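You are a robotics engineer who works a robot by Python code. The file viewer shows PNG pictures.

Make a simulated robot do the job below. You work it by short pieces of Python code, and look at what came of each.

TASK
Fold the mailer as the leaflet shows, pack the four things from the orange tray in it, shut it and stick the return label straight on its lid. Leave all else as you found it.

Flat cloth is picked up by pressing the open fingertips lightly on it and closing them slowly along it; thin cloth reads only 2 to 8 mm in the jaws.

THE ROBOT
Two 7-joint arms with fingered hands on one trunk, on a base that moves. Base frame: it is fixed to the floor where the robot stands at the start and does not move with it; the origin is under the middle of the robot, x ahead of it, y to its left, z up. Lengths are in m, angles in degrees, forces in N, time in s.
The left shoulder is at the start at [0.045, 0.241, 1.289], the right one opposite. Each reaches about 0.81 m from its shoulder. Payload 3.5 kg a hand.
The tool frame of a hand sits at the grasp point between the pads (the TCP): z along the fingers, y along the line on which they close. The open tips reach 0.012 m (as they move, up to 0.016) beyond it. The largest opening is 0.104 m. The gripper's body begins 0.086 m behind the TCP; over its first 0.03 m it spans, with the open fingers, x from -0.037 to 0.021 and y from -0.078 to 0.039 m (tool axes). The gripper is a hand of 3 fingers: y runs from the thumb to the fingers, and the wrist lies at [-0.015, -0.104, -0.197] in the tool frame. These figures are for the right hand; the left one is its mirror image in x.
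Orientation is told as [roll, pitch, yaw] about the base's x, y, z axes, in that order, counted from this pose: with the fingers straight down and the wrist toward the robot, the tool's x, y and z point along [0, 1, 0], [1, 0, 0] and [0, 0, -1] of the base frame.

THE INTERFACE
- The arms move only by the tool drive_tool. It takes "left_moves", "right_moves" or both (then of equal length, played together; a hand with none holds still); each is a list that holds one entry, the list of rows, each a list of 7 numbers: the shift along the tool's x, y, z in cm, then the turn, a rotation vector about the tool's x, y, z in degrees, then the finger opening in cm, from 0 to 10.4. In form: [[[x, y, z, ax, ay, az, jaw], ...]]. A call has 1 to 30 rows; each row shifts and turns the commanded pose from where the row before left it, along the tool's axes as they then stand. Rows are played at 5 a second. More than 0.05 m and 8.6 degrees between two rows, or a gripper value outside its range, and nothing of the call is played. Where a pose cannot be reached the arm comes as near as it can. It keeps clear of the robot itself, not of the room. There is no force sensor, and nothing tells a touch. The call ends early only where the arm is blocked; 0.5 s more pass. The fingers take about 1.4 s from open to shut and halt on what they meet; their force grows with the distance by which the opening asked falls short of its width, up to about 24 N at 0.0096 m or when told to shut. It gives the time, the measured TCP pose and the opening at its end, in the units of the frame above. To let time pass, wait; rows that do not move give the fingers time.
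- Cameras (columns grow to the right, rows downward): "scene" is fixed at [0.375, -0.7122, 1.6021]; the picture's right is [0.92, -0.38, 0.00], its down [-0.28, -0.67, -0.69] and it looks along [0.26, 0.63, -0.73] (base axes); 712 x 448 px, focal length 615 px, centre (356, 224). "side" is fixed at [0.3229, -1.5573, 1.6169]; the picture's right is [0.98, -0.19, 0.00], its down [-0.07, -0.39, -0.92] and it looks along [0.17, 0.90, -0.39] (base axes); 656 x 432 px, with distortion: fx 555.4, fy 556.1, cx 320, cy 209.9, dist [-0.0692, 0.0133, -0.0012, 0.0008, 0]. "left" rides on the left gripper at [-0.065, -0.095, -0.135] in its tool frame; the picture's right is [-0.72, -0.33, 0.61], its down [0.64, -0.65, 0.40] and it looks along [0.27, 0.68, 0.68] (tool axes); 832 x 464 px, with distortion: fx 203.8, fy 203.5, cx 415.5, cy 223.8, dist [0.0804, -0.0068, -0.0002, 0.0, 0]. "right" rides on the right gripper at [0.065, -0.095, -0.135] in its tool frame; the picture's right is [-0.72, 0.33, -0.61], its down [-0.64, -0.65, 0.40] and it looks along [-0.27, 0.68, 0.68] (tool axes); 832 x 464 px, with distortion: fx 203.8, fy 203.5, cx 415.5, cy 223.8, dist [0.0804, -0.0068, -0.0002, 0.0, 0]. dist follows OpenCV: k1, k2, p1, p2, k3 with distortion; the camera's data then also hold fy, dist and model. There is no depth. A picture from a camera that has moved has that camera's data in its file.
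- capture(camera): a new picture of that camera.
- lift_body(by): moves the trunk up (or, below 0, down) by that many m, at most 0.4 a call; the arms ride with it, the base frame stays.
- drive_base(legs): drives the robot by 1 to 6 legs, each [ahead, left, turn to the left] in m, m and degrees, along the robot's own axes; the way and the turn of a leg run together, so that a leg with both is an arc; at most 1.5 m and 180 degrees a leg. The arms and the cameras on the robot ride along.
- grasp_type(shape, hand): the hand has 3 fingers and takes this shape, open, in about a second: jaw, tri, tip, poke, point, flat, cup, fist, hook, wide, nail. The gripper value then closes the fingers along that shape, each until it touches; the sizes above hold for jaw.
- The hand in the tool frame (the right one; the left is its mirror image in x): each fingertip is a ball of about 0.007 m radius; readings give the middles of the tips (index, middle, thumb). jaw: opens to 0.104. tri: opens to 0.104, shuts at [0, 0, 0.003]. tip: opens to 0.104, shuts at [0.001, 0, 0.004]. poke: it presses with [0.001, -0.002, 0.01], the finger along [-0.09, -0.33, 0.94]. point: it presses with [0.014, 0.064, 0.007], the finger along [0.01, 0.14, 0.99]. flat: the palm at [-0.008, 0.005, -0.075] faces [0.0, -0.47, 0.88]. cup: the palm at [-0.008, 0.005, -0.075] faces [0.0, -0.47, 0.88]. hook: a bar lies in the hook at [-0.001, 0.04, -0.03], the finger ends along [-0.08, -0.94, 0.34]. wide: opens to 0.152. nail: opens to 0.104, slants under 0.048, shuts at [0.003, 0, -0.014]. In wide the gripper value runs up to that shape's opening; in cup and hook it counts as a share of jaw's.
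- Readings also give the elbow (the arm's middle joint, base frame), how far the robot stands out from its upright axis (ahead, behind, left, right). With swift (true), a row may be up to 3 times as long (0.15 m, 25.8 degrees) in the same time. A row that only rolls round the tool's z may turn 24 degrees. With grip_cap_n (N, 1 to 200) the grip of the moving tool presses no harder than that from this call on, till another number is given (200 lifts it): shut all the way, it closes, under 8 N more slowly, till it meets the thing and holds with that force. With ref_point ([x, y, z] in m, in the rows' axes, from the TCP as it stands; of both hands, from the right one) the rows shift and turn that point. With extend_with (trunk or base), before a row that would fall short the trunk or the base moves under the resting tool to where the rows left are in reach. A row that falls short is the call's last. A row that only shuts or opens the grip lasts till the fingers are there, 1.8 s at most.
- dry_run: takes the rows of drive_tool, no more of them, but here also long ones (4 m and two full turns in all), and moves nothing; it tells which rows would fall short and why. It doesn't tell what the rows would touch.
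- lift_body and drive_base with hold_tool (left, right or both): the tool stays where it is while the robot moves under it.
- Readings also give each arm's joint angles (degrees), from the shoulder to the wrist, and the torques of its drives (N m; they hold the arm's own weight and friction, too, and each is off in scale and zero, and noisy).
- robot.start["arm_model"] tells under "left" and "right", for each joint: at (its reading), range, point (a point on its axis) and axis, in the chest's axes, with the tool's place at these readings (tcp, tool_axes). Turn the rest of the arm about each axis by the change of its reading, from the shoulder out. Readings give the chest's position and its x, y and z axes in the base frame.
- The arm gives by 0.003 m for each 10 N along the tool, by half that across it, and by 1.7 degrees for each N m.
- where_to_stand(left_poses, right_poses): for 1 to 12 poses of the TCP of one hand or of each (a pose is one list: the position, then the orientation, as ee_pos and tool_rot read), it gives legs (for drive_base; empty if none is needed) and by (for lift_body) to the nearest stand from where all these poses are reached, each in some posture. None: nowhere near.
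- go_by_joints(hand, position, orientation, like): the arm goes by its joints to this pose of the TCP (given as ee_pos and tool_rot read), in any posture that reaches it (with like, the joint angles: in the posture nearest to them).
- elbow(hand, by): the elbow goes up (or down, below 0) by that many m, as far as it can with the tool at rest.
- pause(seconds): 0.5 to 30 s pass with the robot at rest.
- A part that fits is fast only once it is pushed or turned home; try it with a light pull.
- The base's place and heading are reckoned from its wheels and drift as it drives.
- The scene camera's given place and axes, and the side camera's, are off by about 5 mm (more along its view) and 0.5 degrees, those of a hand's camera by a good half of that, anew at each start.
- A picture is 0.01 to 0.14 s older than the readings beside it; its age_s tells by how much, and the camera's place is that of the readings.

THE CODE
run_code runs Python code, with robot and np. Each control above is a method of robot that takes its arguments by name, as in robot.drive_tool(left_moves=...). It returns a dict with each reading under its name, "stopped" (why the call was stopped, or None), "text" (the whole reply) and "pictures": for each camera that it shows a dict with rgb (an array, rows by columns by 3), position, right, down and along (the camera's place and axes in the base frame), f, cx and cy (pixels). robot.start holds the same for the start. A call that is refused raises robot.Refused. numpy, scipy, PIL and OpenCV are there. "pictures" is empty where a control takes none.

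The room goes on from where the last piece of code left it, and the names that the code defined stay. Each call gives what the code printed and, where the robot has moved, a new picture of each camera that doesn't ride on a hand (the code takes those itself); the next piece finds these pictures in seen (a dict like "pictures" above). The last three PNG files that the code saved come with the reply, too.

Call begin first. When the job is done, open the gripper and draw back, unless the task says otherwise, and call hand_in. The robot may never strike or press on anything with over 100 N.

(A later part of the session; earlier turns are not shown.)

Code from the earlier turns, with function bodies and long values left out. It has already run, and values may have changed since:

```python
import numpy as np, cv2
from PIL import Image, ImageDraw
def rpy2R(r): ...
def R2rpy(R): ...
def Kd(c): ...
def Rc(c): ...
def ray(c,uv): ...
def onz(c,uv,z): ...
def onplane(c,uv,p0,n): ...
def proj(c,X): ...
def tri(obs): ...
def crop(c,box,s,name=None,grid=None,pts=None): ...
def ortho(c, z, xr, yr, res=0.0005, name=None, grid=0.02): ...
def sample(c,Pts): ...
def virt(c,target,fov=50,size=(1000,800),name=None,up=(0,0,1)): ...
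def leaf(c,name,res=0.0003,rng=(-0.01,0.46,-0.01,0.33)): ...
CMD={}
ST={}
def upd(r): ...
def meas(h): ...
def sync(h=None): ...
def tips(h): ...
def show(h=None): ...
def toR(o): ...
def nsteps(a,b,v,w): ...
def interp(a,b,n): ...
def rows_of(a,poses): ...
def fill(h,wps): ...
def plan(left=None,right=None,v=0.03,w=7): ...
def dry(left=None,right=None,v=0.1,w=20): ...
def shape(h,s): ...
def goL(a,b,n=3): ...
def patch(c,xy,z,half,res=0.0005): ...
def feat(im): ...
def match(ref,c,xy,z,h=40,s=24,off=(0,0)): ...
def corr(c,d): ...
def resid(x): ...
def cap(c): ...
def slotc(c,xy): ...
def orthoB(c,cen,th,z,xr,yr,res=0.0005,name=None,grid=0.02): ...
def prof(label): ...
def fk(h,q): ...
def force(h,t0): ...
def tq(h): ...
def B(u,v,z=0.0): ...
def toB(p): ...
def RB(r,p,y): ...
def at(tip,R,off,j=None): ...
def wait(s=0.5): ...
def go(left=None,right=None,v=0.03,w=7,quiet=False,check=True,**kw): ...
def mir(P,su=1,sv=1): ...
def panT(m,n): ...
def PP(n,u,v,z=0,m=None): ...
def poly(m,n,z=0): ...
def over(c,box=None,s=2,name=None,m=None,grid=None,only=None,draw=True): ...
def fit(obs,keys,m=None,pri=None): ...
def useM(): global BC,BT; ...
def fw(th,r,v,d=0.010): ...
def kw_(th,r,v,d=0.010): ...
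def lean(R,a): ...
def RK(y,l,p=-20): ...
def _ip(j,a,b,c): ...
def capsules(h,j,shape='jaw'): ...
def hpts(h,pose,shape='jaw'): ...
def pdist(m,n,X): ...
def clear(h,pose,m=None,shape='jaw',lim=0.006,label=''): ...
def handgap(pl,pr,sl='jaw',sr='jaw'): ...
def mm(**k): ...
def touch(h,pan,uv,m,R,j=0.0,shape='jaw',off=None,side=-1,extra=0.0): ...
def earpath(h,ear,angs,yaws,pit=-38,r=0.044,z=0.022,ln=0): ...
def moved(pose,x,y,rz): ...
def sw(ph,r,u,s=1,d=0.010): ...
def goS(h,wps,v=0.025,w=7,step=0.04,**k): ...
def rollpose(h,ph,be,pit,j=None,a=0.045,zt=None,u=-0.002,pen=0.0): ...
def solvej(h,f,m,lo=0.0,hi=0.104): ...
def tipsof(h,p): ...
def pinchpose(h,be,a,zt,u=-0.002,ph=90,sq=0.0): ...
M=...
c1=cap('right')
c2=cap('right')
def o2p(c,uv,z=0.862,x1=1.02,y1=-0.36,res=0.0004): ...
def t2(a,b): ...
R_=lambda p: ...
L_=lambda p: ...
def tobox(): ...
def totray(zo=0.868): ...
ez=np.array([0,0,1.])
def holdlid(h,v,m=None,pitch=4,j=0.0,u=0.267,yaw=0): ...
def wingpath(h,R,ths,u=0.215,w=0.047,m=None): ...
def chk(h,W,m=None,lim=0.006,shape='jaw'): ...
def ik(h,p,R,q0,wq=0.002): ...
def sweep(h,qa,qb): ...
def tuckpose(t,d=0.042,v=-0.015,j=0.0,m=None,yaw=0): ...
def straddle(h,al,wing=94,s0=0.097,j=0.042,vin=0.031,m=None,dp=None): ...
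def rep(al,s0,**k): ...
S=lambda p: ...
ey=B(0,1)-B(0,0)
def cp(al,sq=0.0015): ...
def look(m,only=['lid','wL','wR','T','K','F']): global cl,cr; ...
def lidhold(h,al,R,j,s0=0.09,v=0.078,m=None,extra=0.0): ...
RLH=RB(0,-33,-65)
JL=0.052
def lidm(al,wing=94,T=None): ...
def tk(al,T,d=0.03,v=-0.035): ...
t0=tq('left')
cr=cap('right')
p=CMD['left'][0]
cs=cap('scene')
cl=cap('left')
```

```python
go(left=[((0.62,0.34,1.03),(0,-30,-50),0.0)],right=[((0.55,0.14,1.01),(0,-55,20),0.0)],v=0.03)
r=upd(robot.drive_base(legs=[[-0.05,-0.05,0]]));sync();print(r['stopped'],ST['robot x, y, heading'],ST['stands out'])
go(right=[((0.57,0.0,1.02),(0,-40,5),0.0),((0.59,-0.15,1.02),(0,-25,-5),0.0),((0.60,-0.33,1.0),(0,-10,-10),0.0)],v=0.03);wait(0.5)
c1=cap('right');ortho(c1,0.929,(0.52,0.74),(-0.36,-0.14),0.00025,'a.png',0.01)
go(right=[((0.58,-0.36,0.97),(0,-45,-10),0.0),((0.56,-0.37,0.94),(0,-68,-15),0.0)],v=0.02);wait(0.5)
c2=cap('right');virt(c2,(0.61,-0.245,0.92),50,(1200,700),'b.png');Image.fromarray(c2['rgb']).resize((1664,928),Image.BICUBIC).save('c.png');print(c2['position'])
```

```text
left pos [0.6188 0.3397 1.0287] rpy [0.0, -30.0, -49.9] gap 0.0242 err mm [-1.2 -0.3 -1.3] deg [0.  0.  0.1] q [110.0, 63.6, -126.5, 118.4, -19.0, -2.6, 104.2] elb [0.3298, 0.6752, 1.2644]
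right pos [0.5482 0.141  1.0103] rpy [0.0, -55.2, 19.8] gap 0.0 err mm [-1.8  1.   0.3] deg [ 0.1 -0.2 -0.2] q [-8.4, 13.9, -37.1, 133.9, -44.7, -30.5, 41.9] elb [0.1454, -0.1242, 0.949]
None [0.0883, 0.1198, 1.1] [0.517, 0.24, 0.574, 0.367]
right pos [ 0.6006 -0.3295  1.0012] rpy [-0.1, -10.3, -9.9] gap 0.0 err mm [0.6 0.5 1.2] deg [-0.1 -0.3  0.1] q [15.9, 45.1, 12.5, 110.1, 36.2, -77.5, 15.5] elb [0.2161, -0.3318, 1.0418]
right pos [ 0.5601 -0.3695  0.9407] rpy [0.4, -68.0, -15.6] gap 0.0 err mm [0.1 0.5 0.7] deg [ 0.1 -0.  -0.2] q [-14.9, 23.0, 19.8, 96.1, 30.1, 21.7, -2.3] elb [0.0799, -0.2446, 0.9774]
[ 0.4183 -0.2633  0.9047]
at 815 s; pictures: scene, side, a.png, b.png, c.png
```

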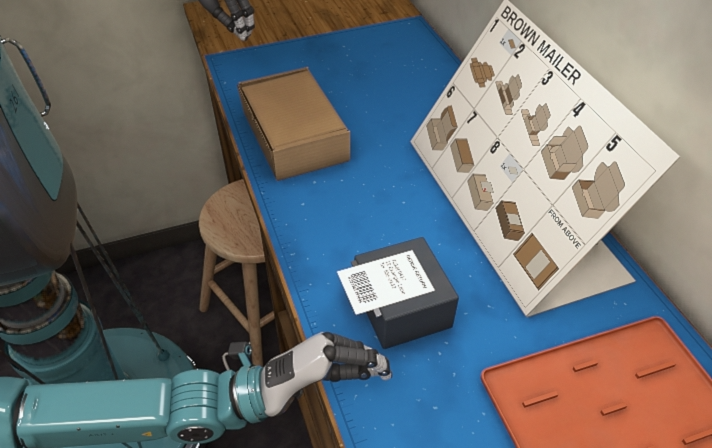

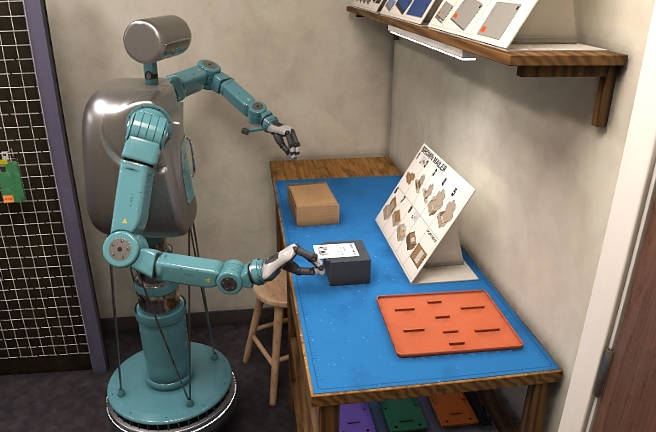

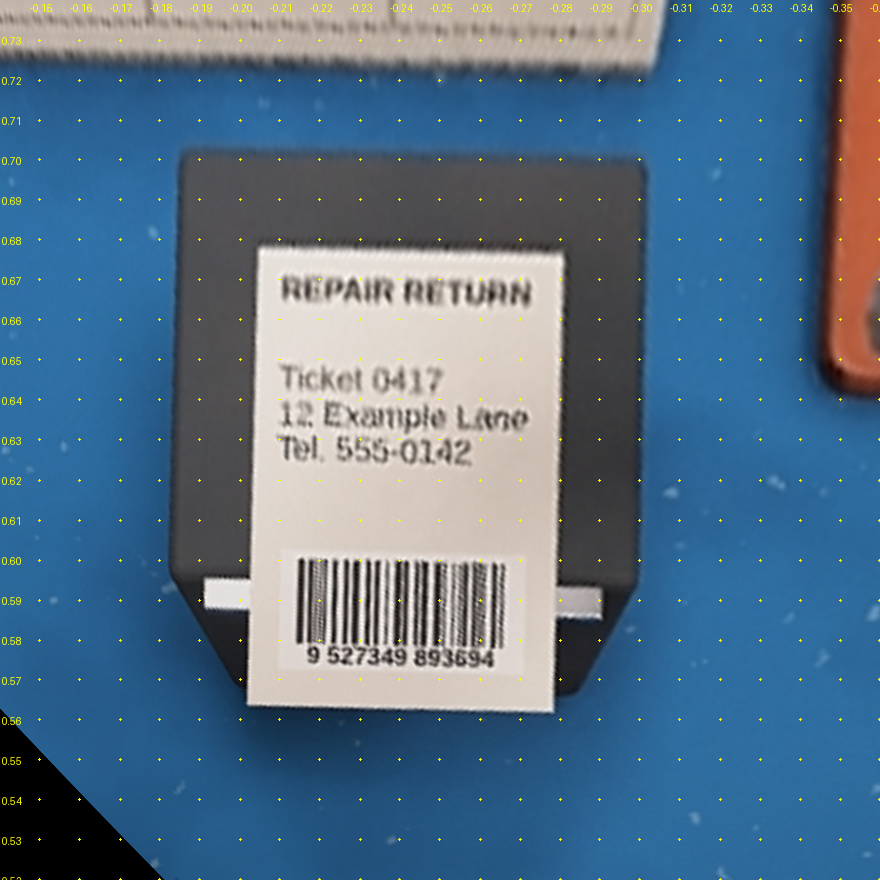

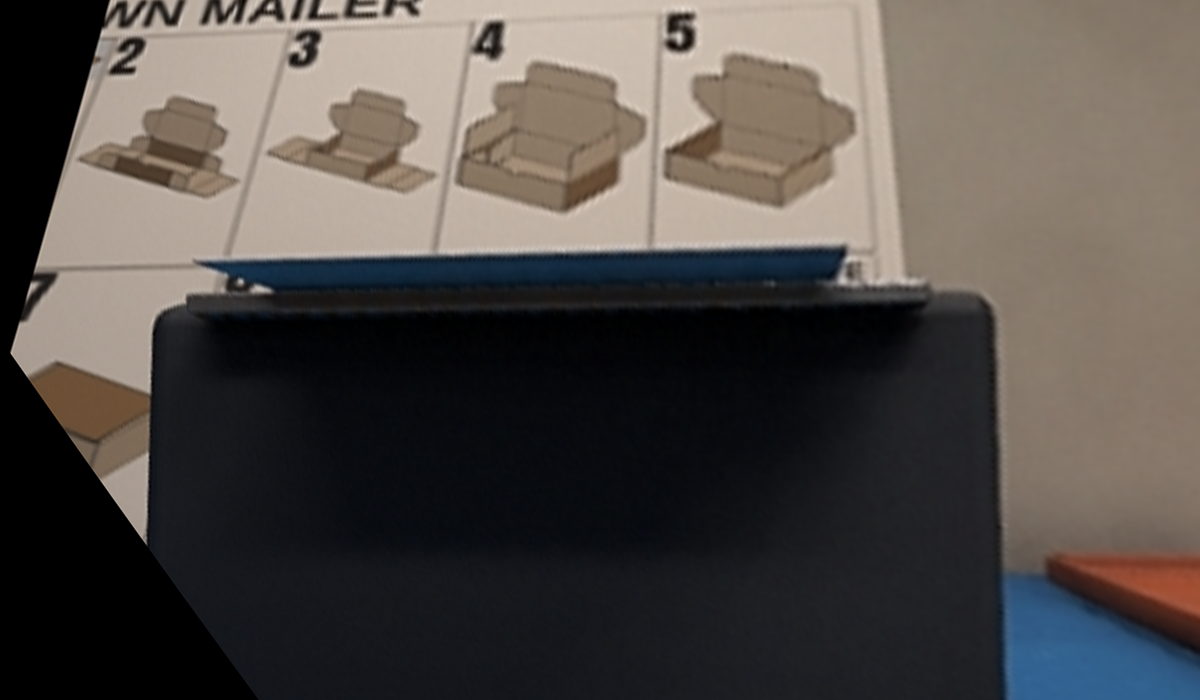

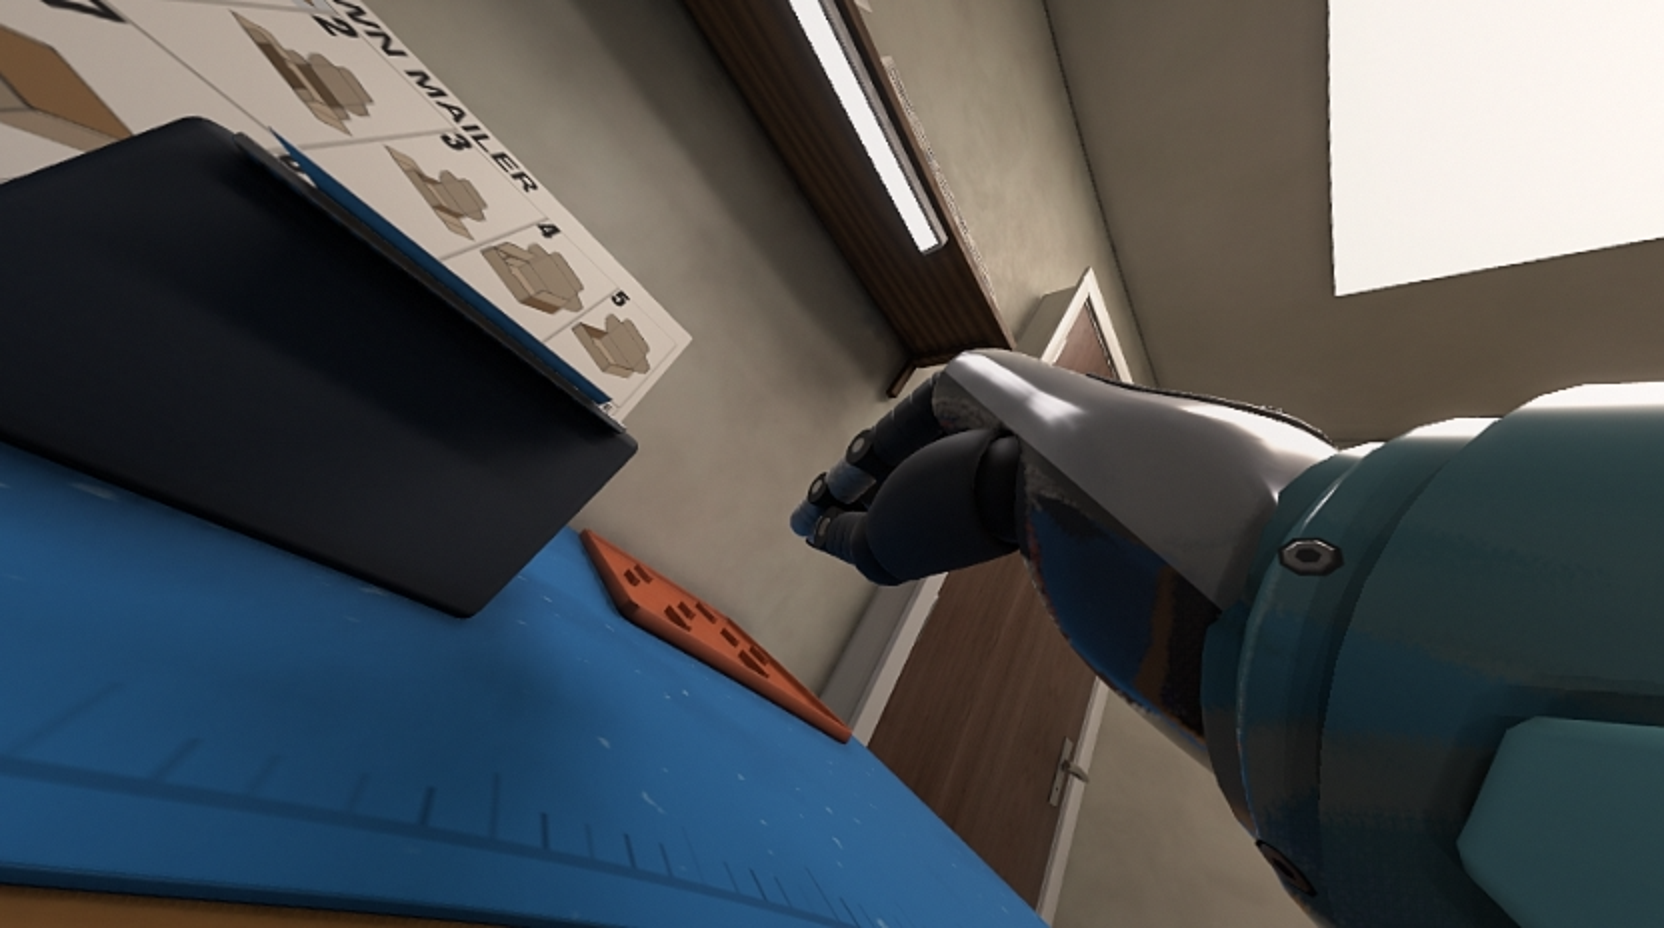

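```python
v2=virt(c2,(0.61,-0.245,0.92),50,(1200,700))
def o2(c,uv): return proj(c,np.array([0.74-uv[1]*0.00025,-0.14-uv[0]*0.00025,0.929]))
for a,b in (((248,704),(194,261)),((554,712),(847,246)),((204,608),(187,296)),((602,618),(931,285))):
    print(tri([(c1,o2(c1,a)),(v2,np.array(b,float))]))
go(right=[((0.58,-0.37,0.99),(0,-45,-10),0.0),((0.70,-0.40,1.01),(0,-30,0),0.0),((0.76,-0.40,0.98),(0,-25,10),0.0)],v=0.03);wait(0.5)
c3=cap('right');Image.fromarray(c3['rgb']).resize((1664,928),Image.BICUBIC).save('c.png')
v3=virt(c3,(0.845,-0.24,0.92),75,(1300,900),'b.png')
```

```text
(array([ 0.5645, -0.2013,  0.9273]), [array([-0.9, -0.1]), array([3. , 0.3])])
(array([ 0.5625, -0.278 ,  0.9278]), [array([-0.9, -0.4]), array([ 6.8, -1.2])])
(array([ 0.5892, -0.1899,  0.9262]), [array([-0.8, -0.1]), array([2.7, 0.2])])
(array([ 0.5868, -0.2907,  0.9263]), [array([-0.4, -0.3]), array([ 3.8, -0.7])])
right pos [ 0.7609 -0.3995  0.9825] rpy [0.1, -25.2, 10.1] gap 0.0 err mm [0.9 0.5 2.5] deg [ 0.1 -0.2  0.1] q [55.1, 43.8, -11.7, 40.9, 80.5, -45.9, -51.3] elb [0.3377, -0.3174, 1.1201]
at 818 s; pictures: scene, side, c.png, b.png
```

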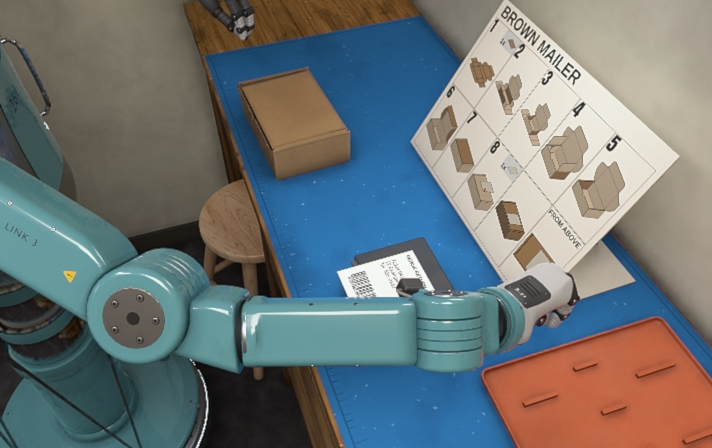

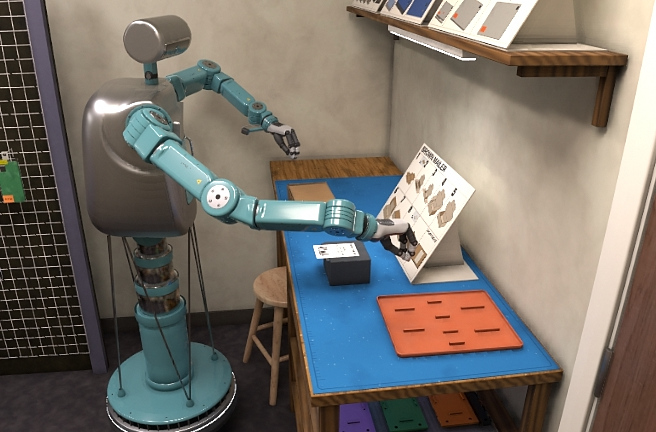

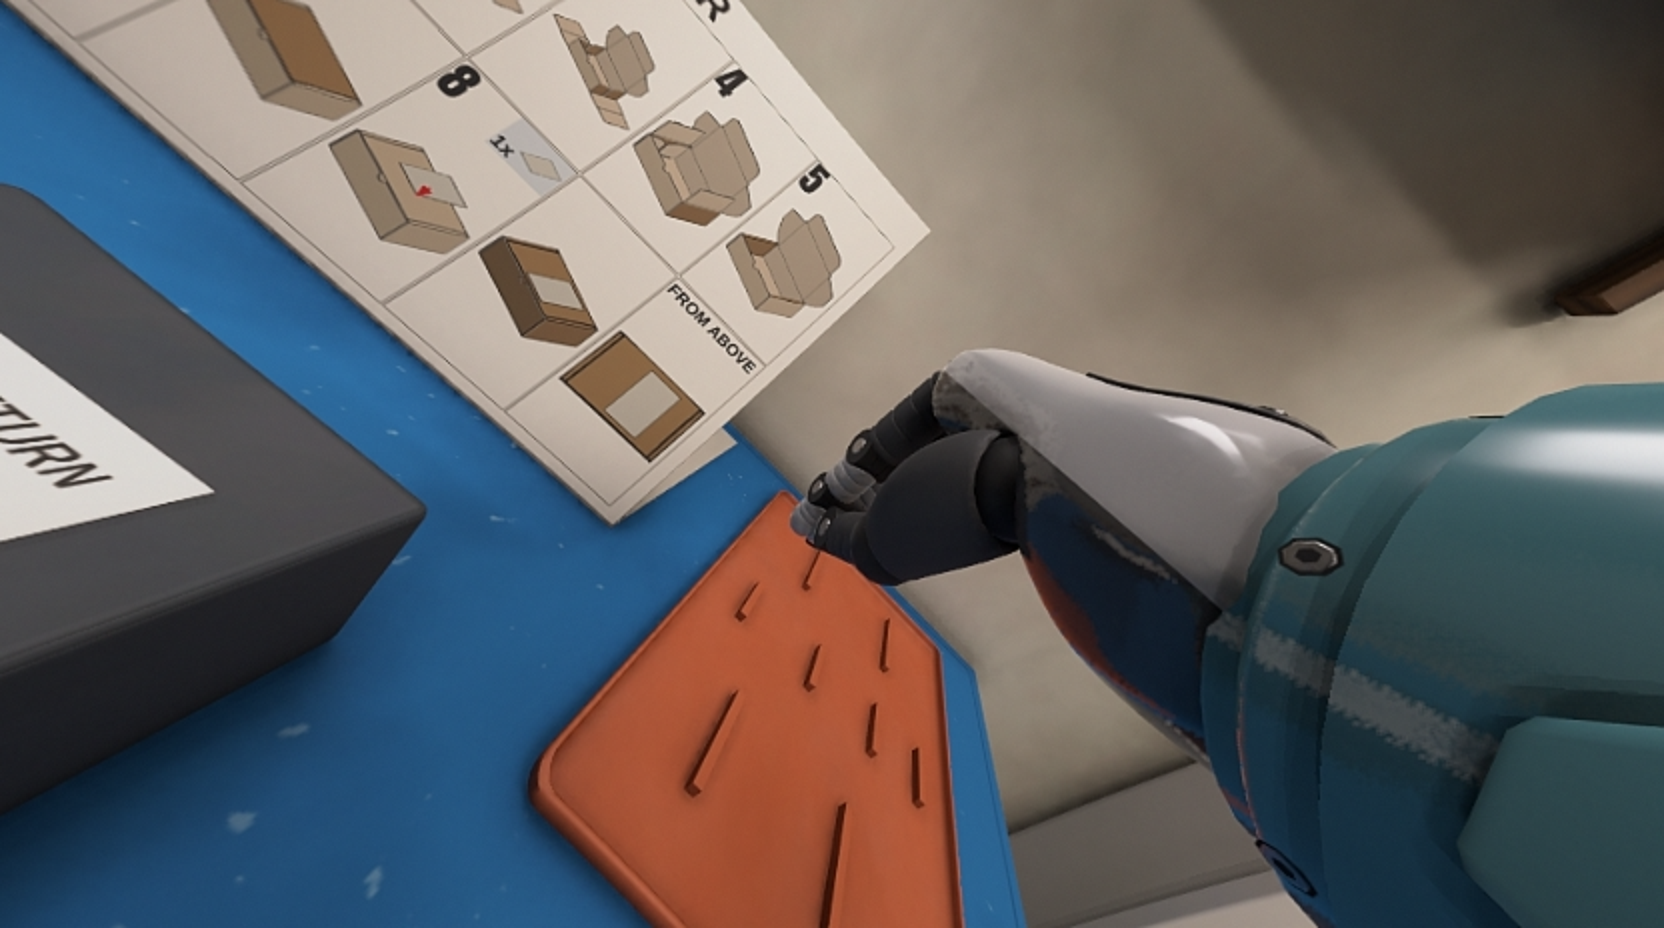

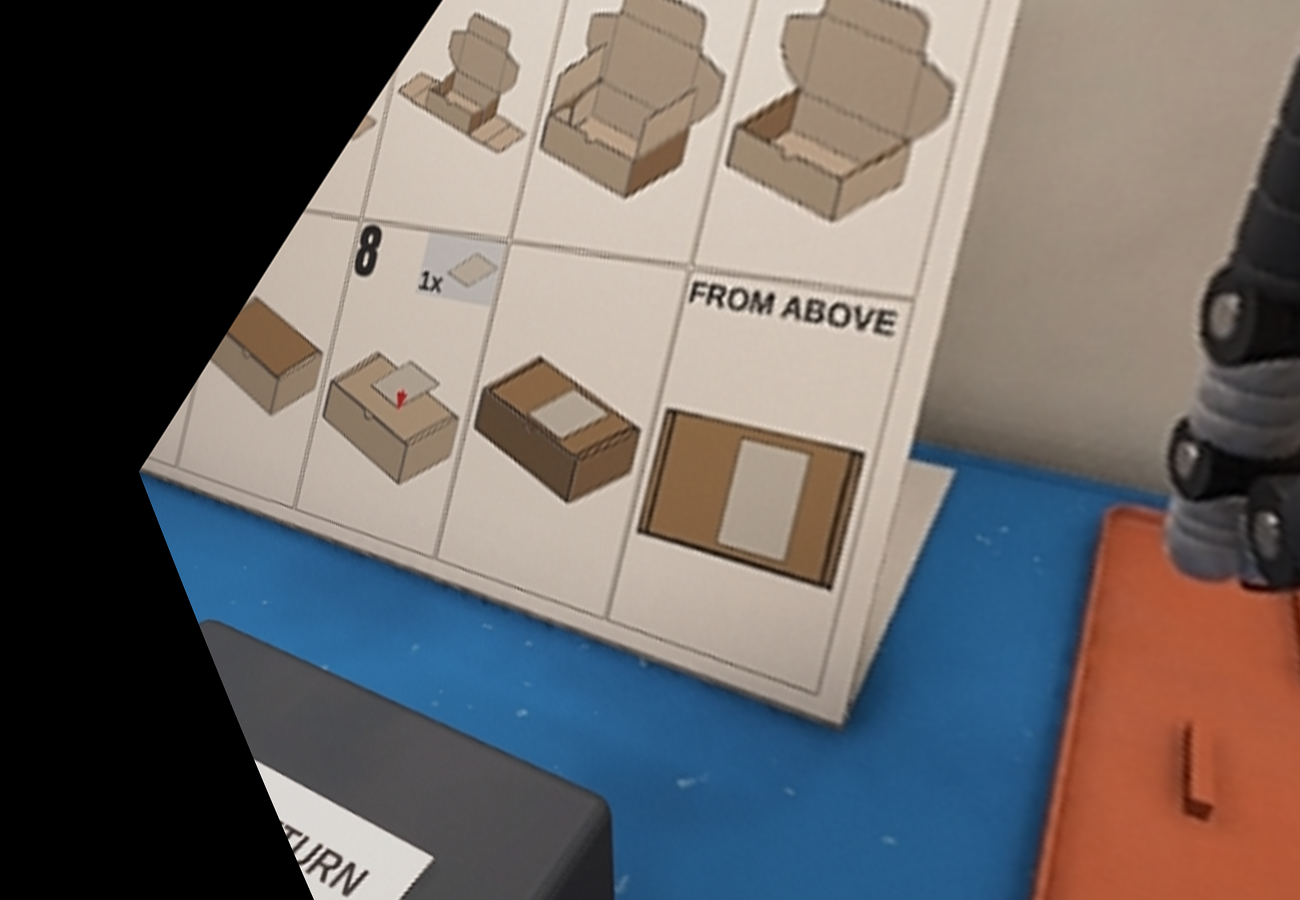

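```python
H=cv2.getPerspectiveTransform(np.float32([(667,408),(864,453),(831,589),(639,531)]),np.float32([(-110.5,71),(110.5,71),(110.5,-71),(-110.5,-71)]))
print(cv2.perspectiveTransform(np.float32([[(742,438),(808,453),(784,562),(717,542)]]),H))
RLb=rpy2R([0,-90,-1.4]);LE=np.array([0.5635,-0.2397,0.9275]);fw=RLb[:,2]
W=[((0.68,-0.40,1.01),(0,-30,0),0.0),((0.58,-0.37,0.99),(0,-50,-8),0.0),((0.53,-0.30,0.95),(0,-75,-4),0.03),(LE-0.04*fw,RLb,0.03)]
dry(right=W+[(LE+0.005*fw,RLb,0.03),(LE+0.005*fw+[0,0,0.05],RLb,0.03),((0.57,0.0,0.98),RLb,0),((0.577,0.177,0.975),RLb,0),((0.577,0.177,0.943),rpy2R([0,-82,0]),0)],v=0.06,w=12)
go(right=W,v=0.025);wait(0.5)
go(right=[(LE-0.015*fw,RLb,0.03)],v=0.01);wait(0.5);print(tips('right'))
c4=cap('right');crop(c4,(250,100,600,400),3.3,'a.png',pts=[proj(c4,t) for t in tips('right')]+[proj(c4,LE),proj(c4,np.array([0.5645,-0.2013,0.9275])),proj(c4,np.array([0.5625,-0.278,0.9275]))])
cd=cap('side');crop(cd,(270,220,390,300),9,'b.png')
cs=cap('scene');crop(cs,(260,220,480,380),5,'c.png')
```

```text
[[[-17.5753  57.5771]
  [ 55.3695  58.1135]
  [ 57.4151 -58.1032]
  [-18.3527 -57.8823]]]
every row is in reach
right fingertips at the last pose, as now bent (base frame): [[0.58, 0.184, 0.944], [0.58, 0.166, 0.946], [0.578, 0.175, 0.944]]
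right pos [ 0.524  -0.238   0.9293] rpy [44.0, -90.0, -45.6] gap 0.03 err mm [0.5 0.7 1.8] deg [ 0.   0.  -0.2] q [-13.3, 21.4, 0.4, 83.1, 22.4, 62.1, 0.3] elb [0.0843, -0.2292, 0.9653]
right pos [ 0.5496 -0.2383  0.9291] rpy [17.5, -89.8, -18.9] gap 0.03 err mm [1.1 1.  1.6] deg [ 0.1  0.2 -0. ] q [-8.8, 21.5, -0.5, 79.9, 22.1, 60.9, 0.7] elb [0.1085, -0.2284, 0.9605]
[[ 0.5529 -0.2323  0.9511]
 [ 0.553  -0.2491  0.9515]
 [ 0.5524 -0.2381  0.9064]]
at 824 s; pictures: scene, side, a.png, b.png, c.png
```

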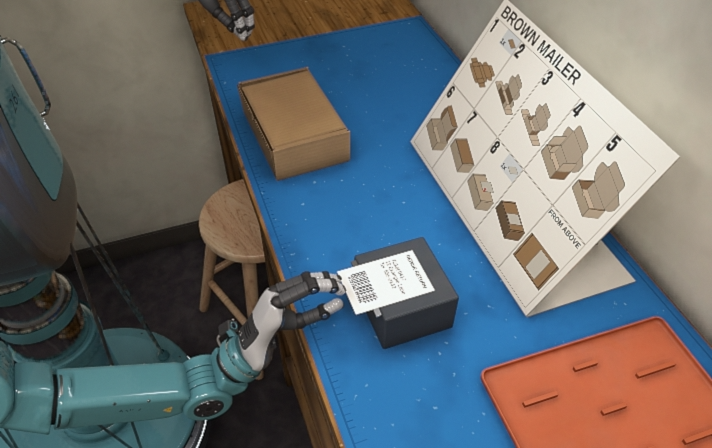

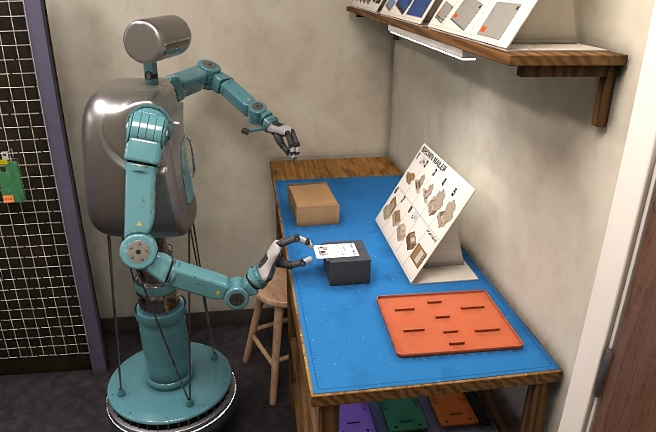

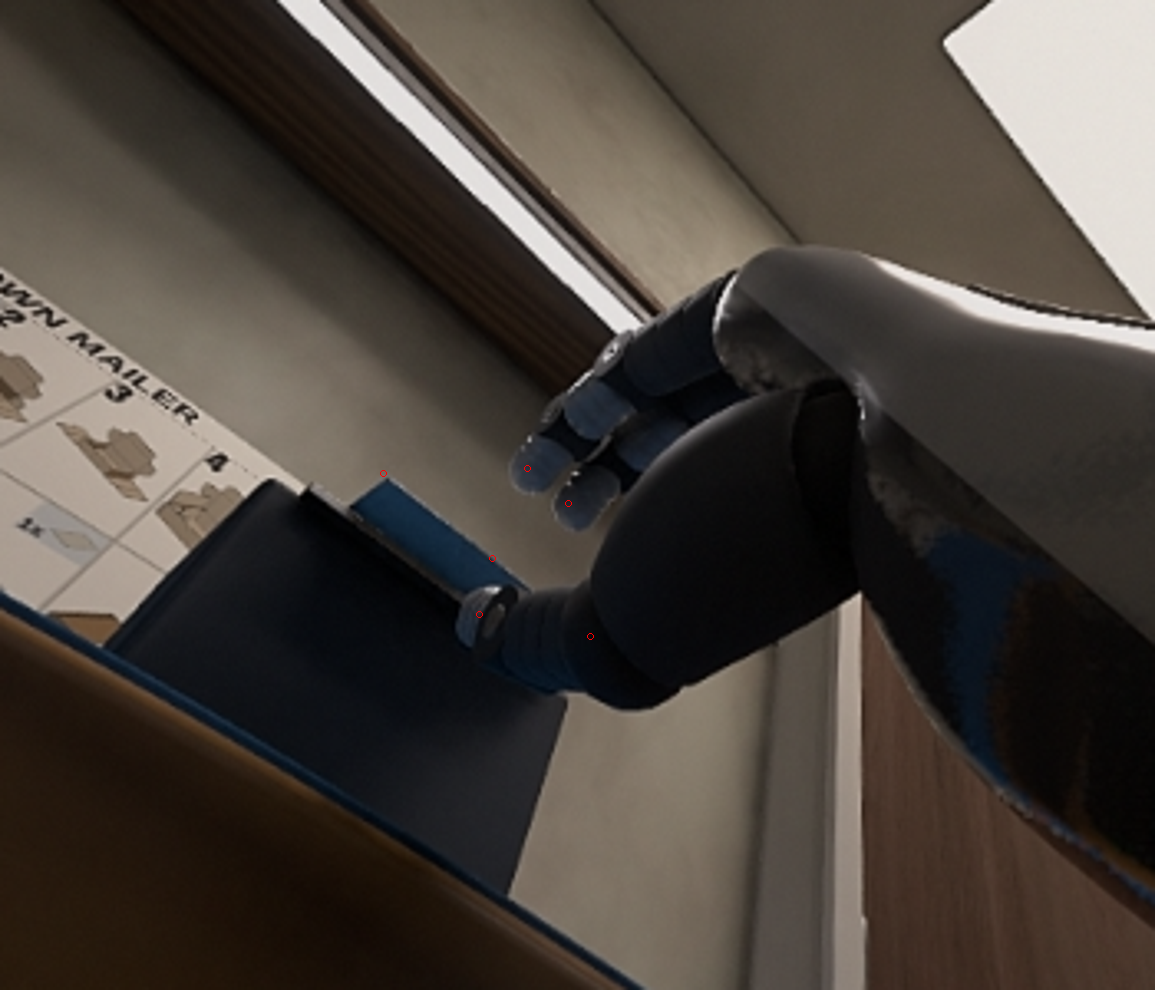

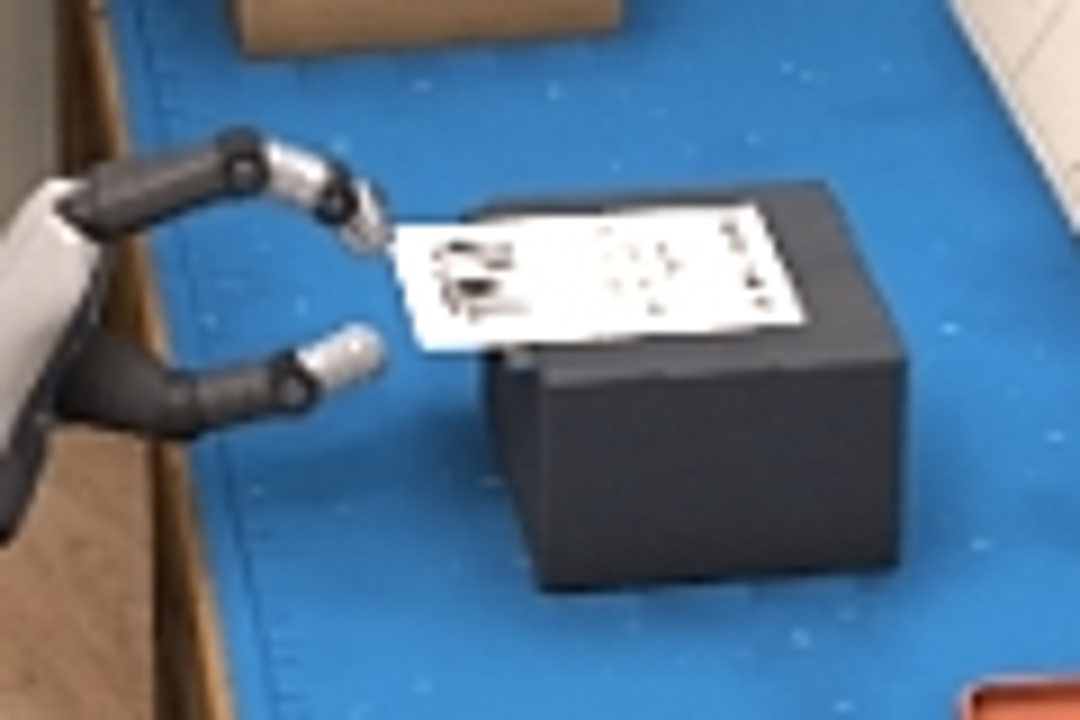

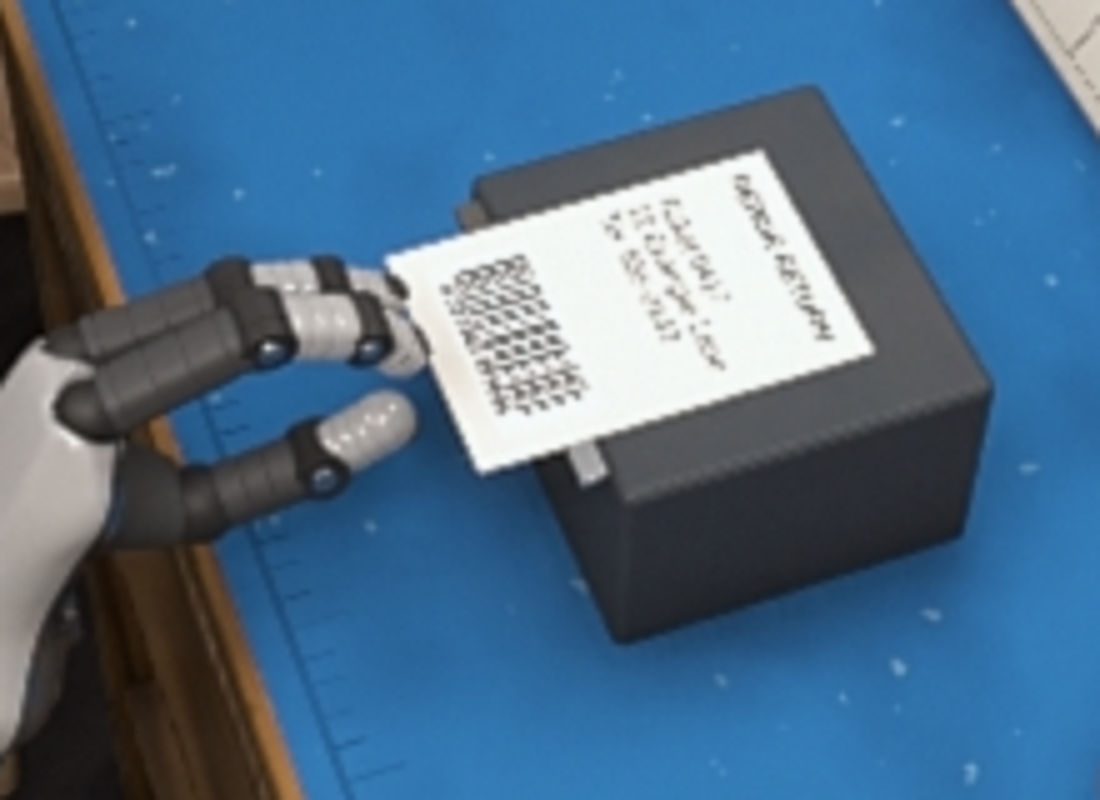

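```python
PK=LE+0.0045*fw+np.array([0,-0.0005,-0.0005])
go(right=[(PK,RLb,0.03)],v=0.006);wait(0.5)
go(right=[(None,None,0.012)],quiet=True);go(right=[(None,None,0.0)],grip_cap_n=10);wait(1.0);show('right');print(ST['right_fingertips'])
cs=cap('scene');crop(cs,(260,220,480,380),4.5,'a.png')
go(right=[(PK+[0,0,0.012],None,None),(PK+[-0.003,0,0.035],None,None)],v=0.004);wait(1.0);print(ST['right_fingertips'])
cd=cap('side');crop(cd,(270,210,390,290),9,'b.png')
cs=cap('scene');crop(cs,(260,200,480,360),4.5,'c.png')
```

```text
right pos [ 0.568  -0.2388  0.929 ] rpy [22.7, -89.8, -24.0] gap 0.03 err mm [0.  1.5 2. ] deg [0.1 0.2 0.1] q [-4.9, 21.4, -1.3, 76.6, 21.8, 60.4, 1.2] elb [0.126, -0.2273, 0.9603]
right pos [ 0.5683 -0.2389  0.929 ] rpy [19.2, -89.8, -20.8] gap 0.0 err mm [0.3 1.4 2. ] deg [ 0.1  0.2 -0.2] q [-4.9, 21.4, -1.3, 76.6, 21.8, 60.3, 1.2] elb [0.1286, -0.2256, 0.9624]
right pos [ 0.5683 -0.2389  0.9289] rpy [25.4, -89.9, -27.0] gap 0.0 err mm [0.3 1.4 1.9] deg [ 0.   0.1 -0.2] q [-4.9, 21.4, -1.3, 76.6, 21.8, 60.3, 1.2] elb [0.1286, -0.2256, 0.9624]
[[0.0062, 0.0044, 0.0038], [-0.0106, 0.0057, 0.0026], [0.0005, -0.0076, 0.002]]
right pos [ 0.5645 -0.2396  0.9644] rpy [-153.1, -89.8, 151.7] gap 0.0 err mm [-0.5  0.7  2.4] deg [-0.1 -0.2  0. ] q [-8.6, 22.3, 1.4, 86.7, 23.2, 54.0, -0.4] elb [0.1109, -0.2336, 0.9613]
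[[0.0062, 0.0044, 0.0038], [-0.0106, 0.0057, 0.0026], [0.0005, -0.0076, 0.002]]
at 832 s; pictures: scene, side, a.png, b.png, c.png
```

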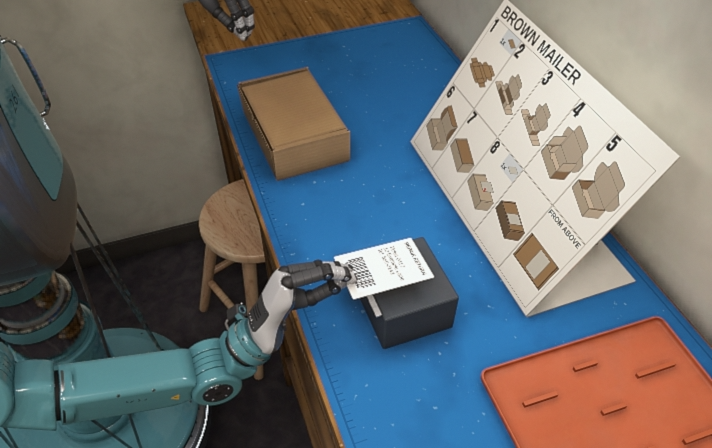

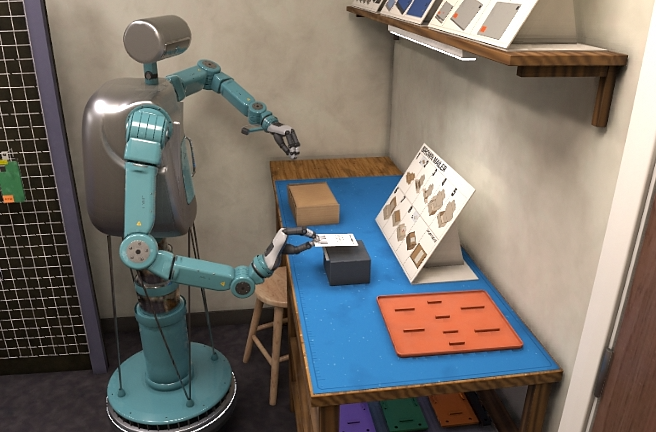

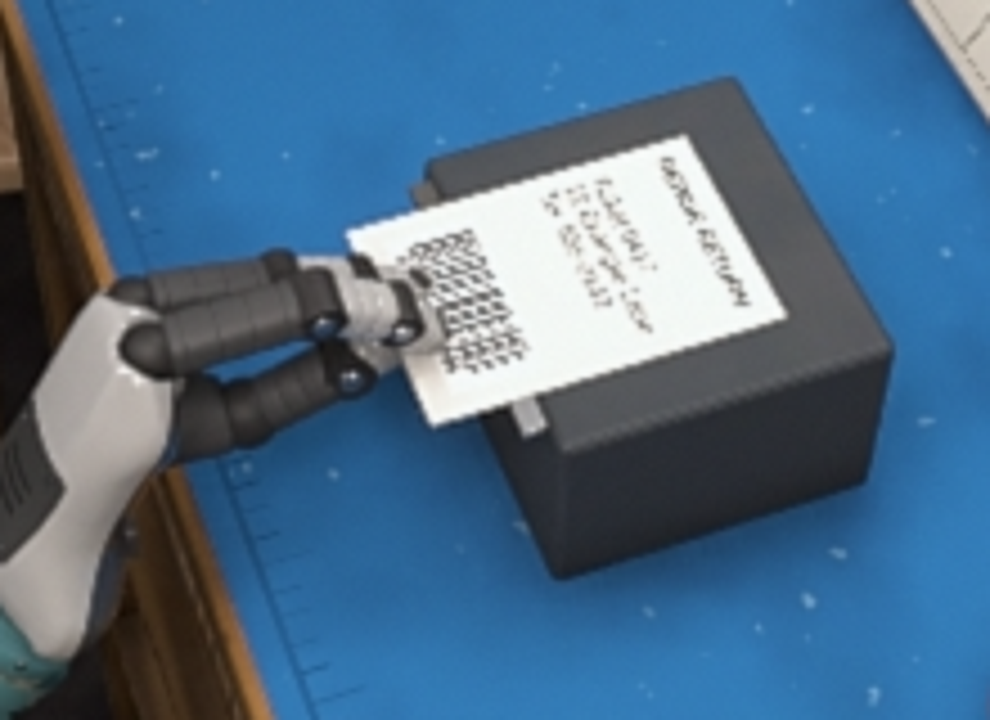

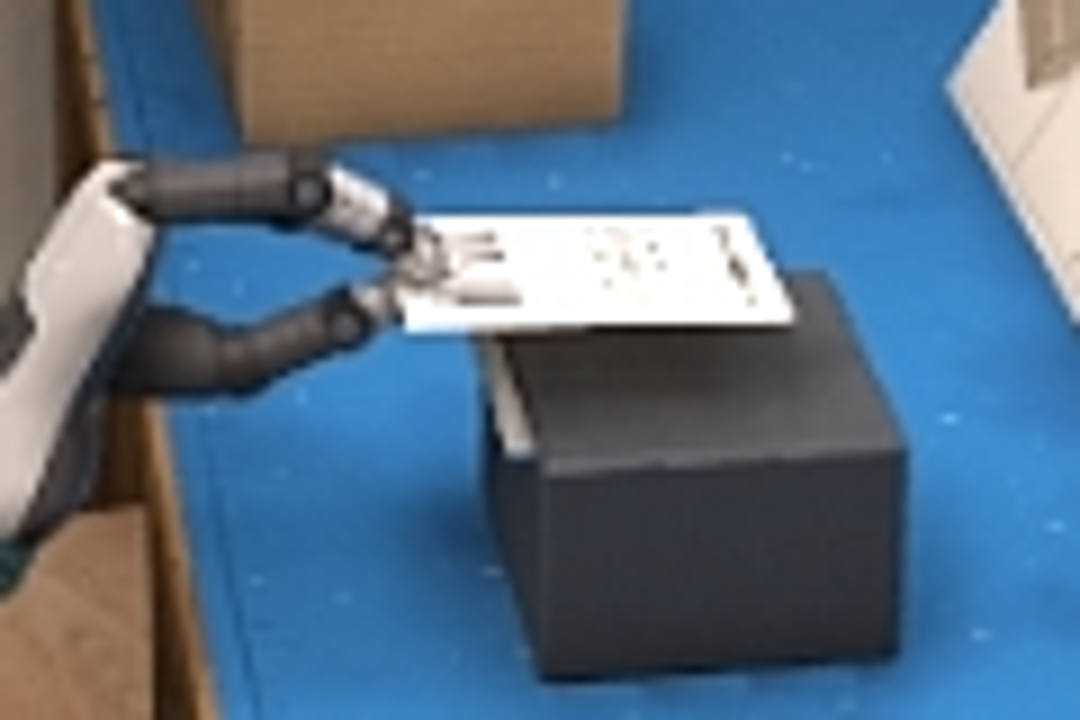

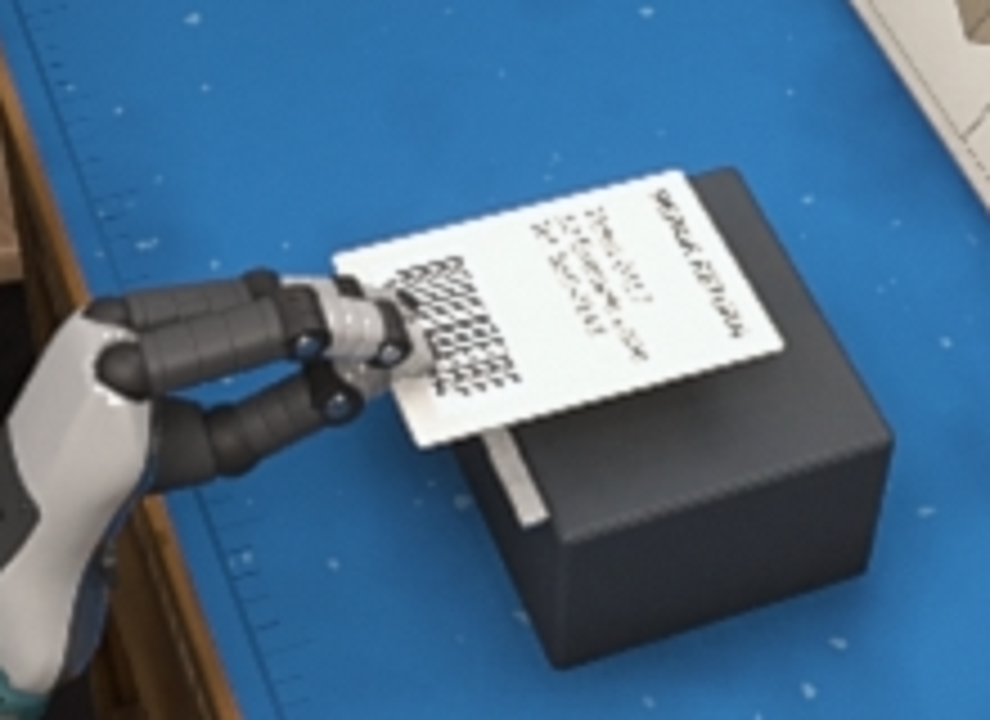

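```python
RH=rpy2R([0,-90,0])
go(right=[((0.565,-0.22,0.985),RLb,None),((0.57,0.0,0.99),RH,None),((0.575,0.16,0.985),RH,None)],v=0.025)
go(left=[((0.64,0.33,1.06),(0,-15,-35),0.0),((0.70,0.33,1.0),(0,-5,-35),0.0)],v=0.025);wait(0.8);print(ST['stands out'])
cl=cap('left');cr=cap('right');cs=cap('scene')
over(cl,(330,30,760,400),3,'a.png',only=['lid','F'],grid=20)
over(cr,(230,100,560,350),3.6,'b.png',draw=False,grid=20)
over(cs,(200,20,400,190),6,'c.png',draw=False,grid=10)
```

```text
right pos [0.575  0.1595 0.9875] rpy [154.5, -89.8, -154.3] gap 0.0 err mm [ 0.  -0.5  2.5] deg [ 0.1 -0.2  0.2] q [20.8, -0.5, -61.9, 72.8, 59.6, 73.0, -63.6] elb [0.2352, -0.0861, 0.9546]
left pos [0.7002 0.3302 1.0008] rpy [-0.2, -5.0, -35.0] gap 0.0001 err mm [0.2 0.2 0.8] deg [-0.2  0.1 -0. ] q [108.7, 38.2, -122.9, 80.1, 106.5, -25.9, -1.3] elb [0.3792, 0.5408, 1.2857]
[0.662, 0.24, 0.485, 0.303]
at 842 s; pictures: scene, side, a.png, b.png, c.png
```

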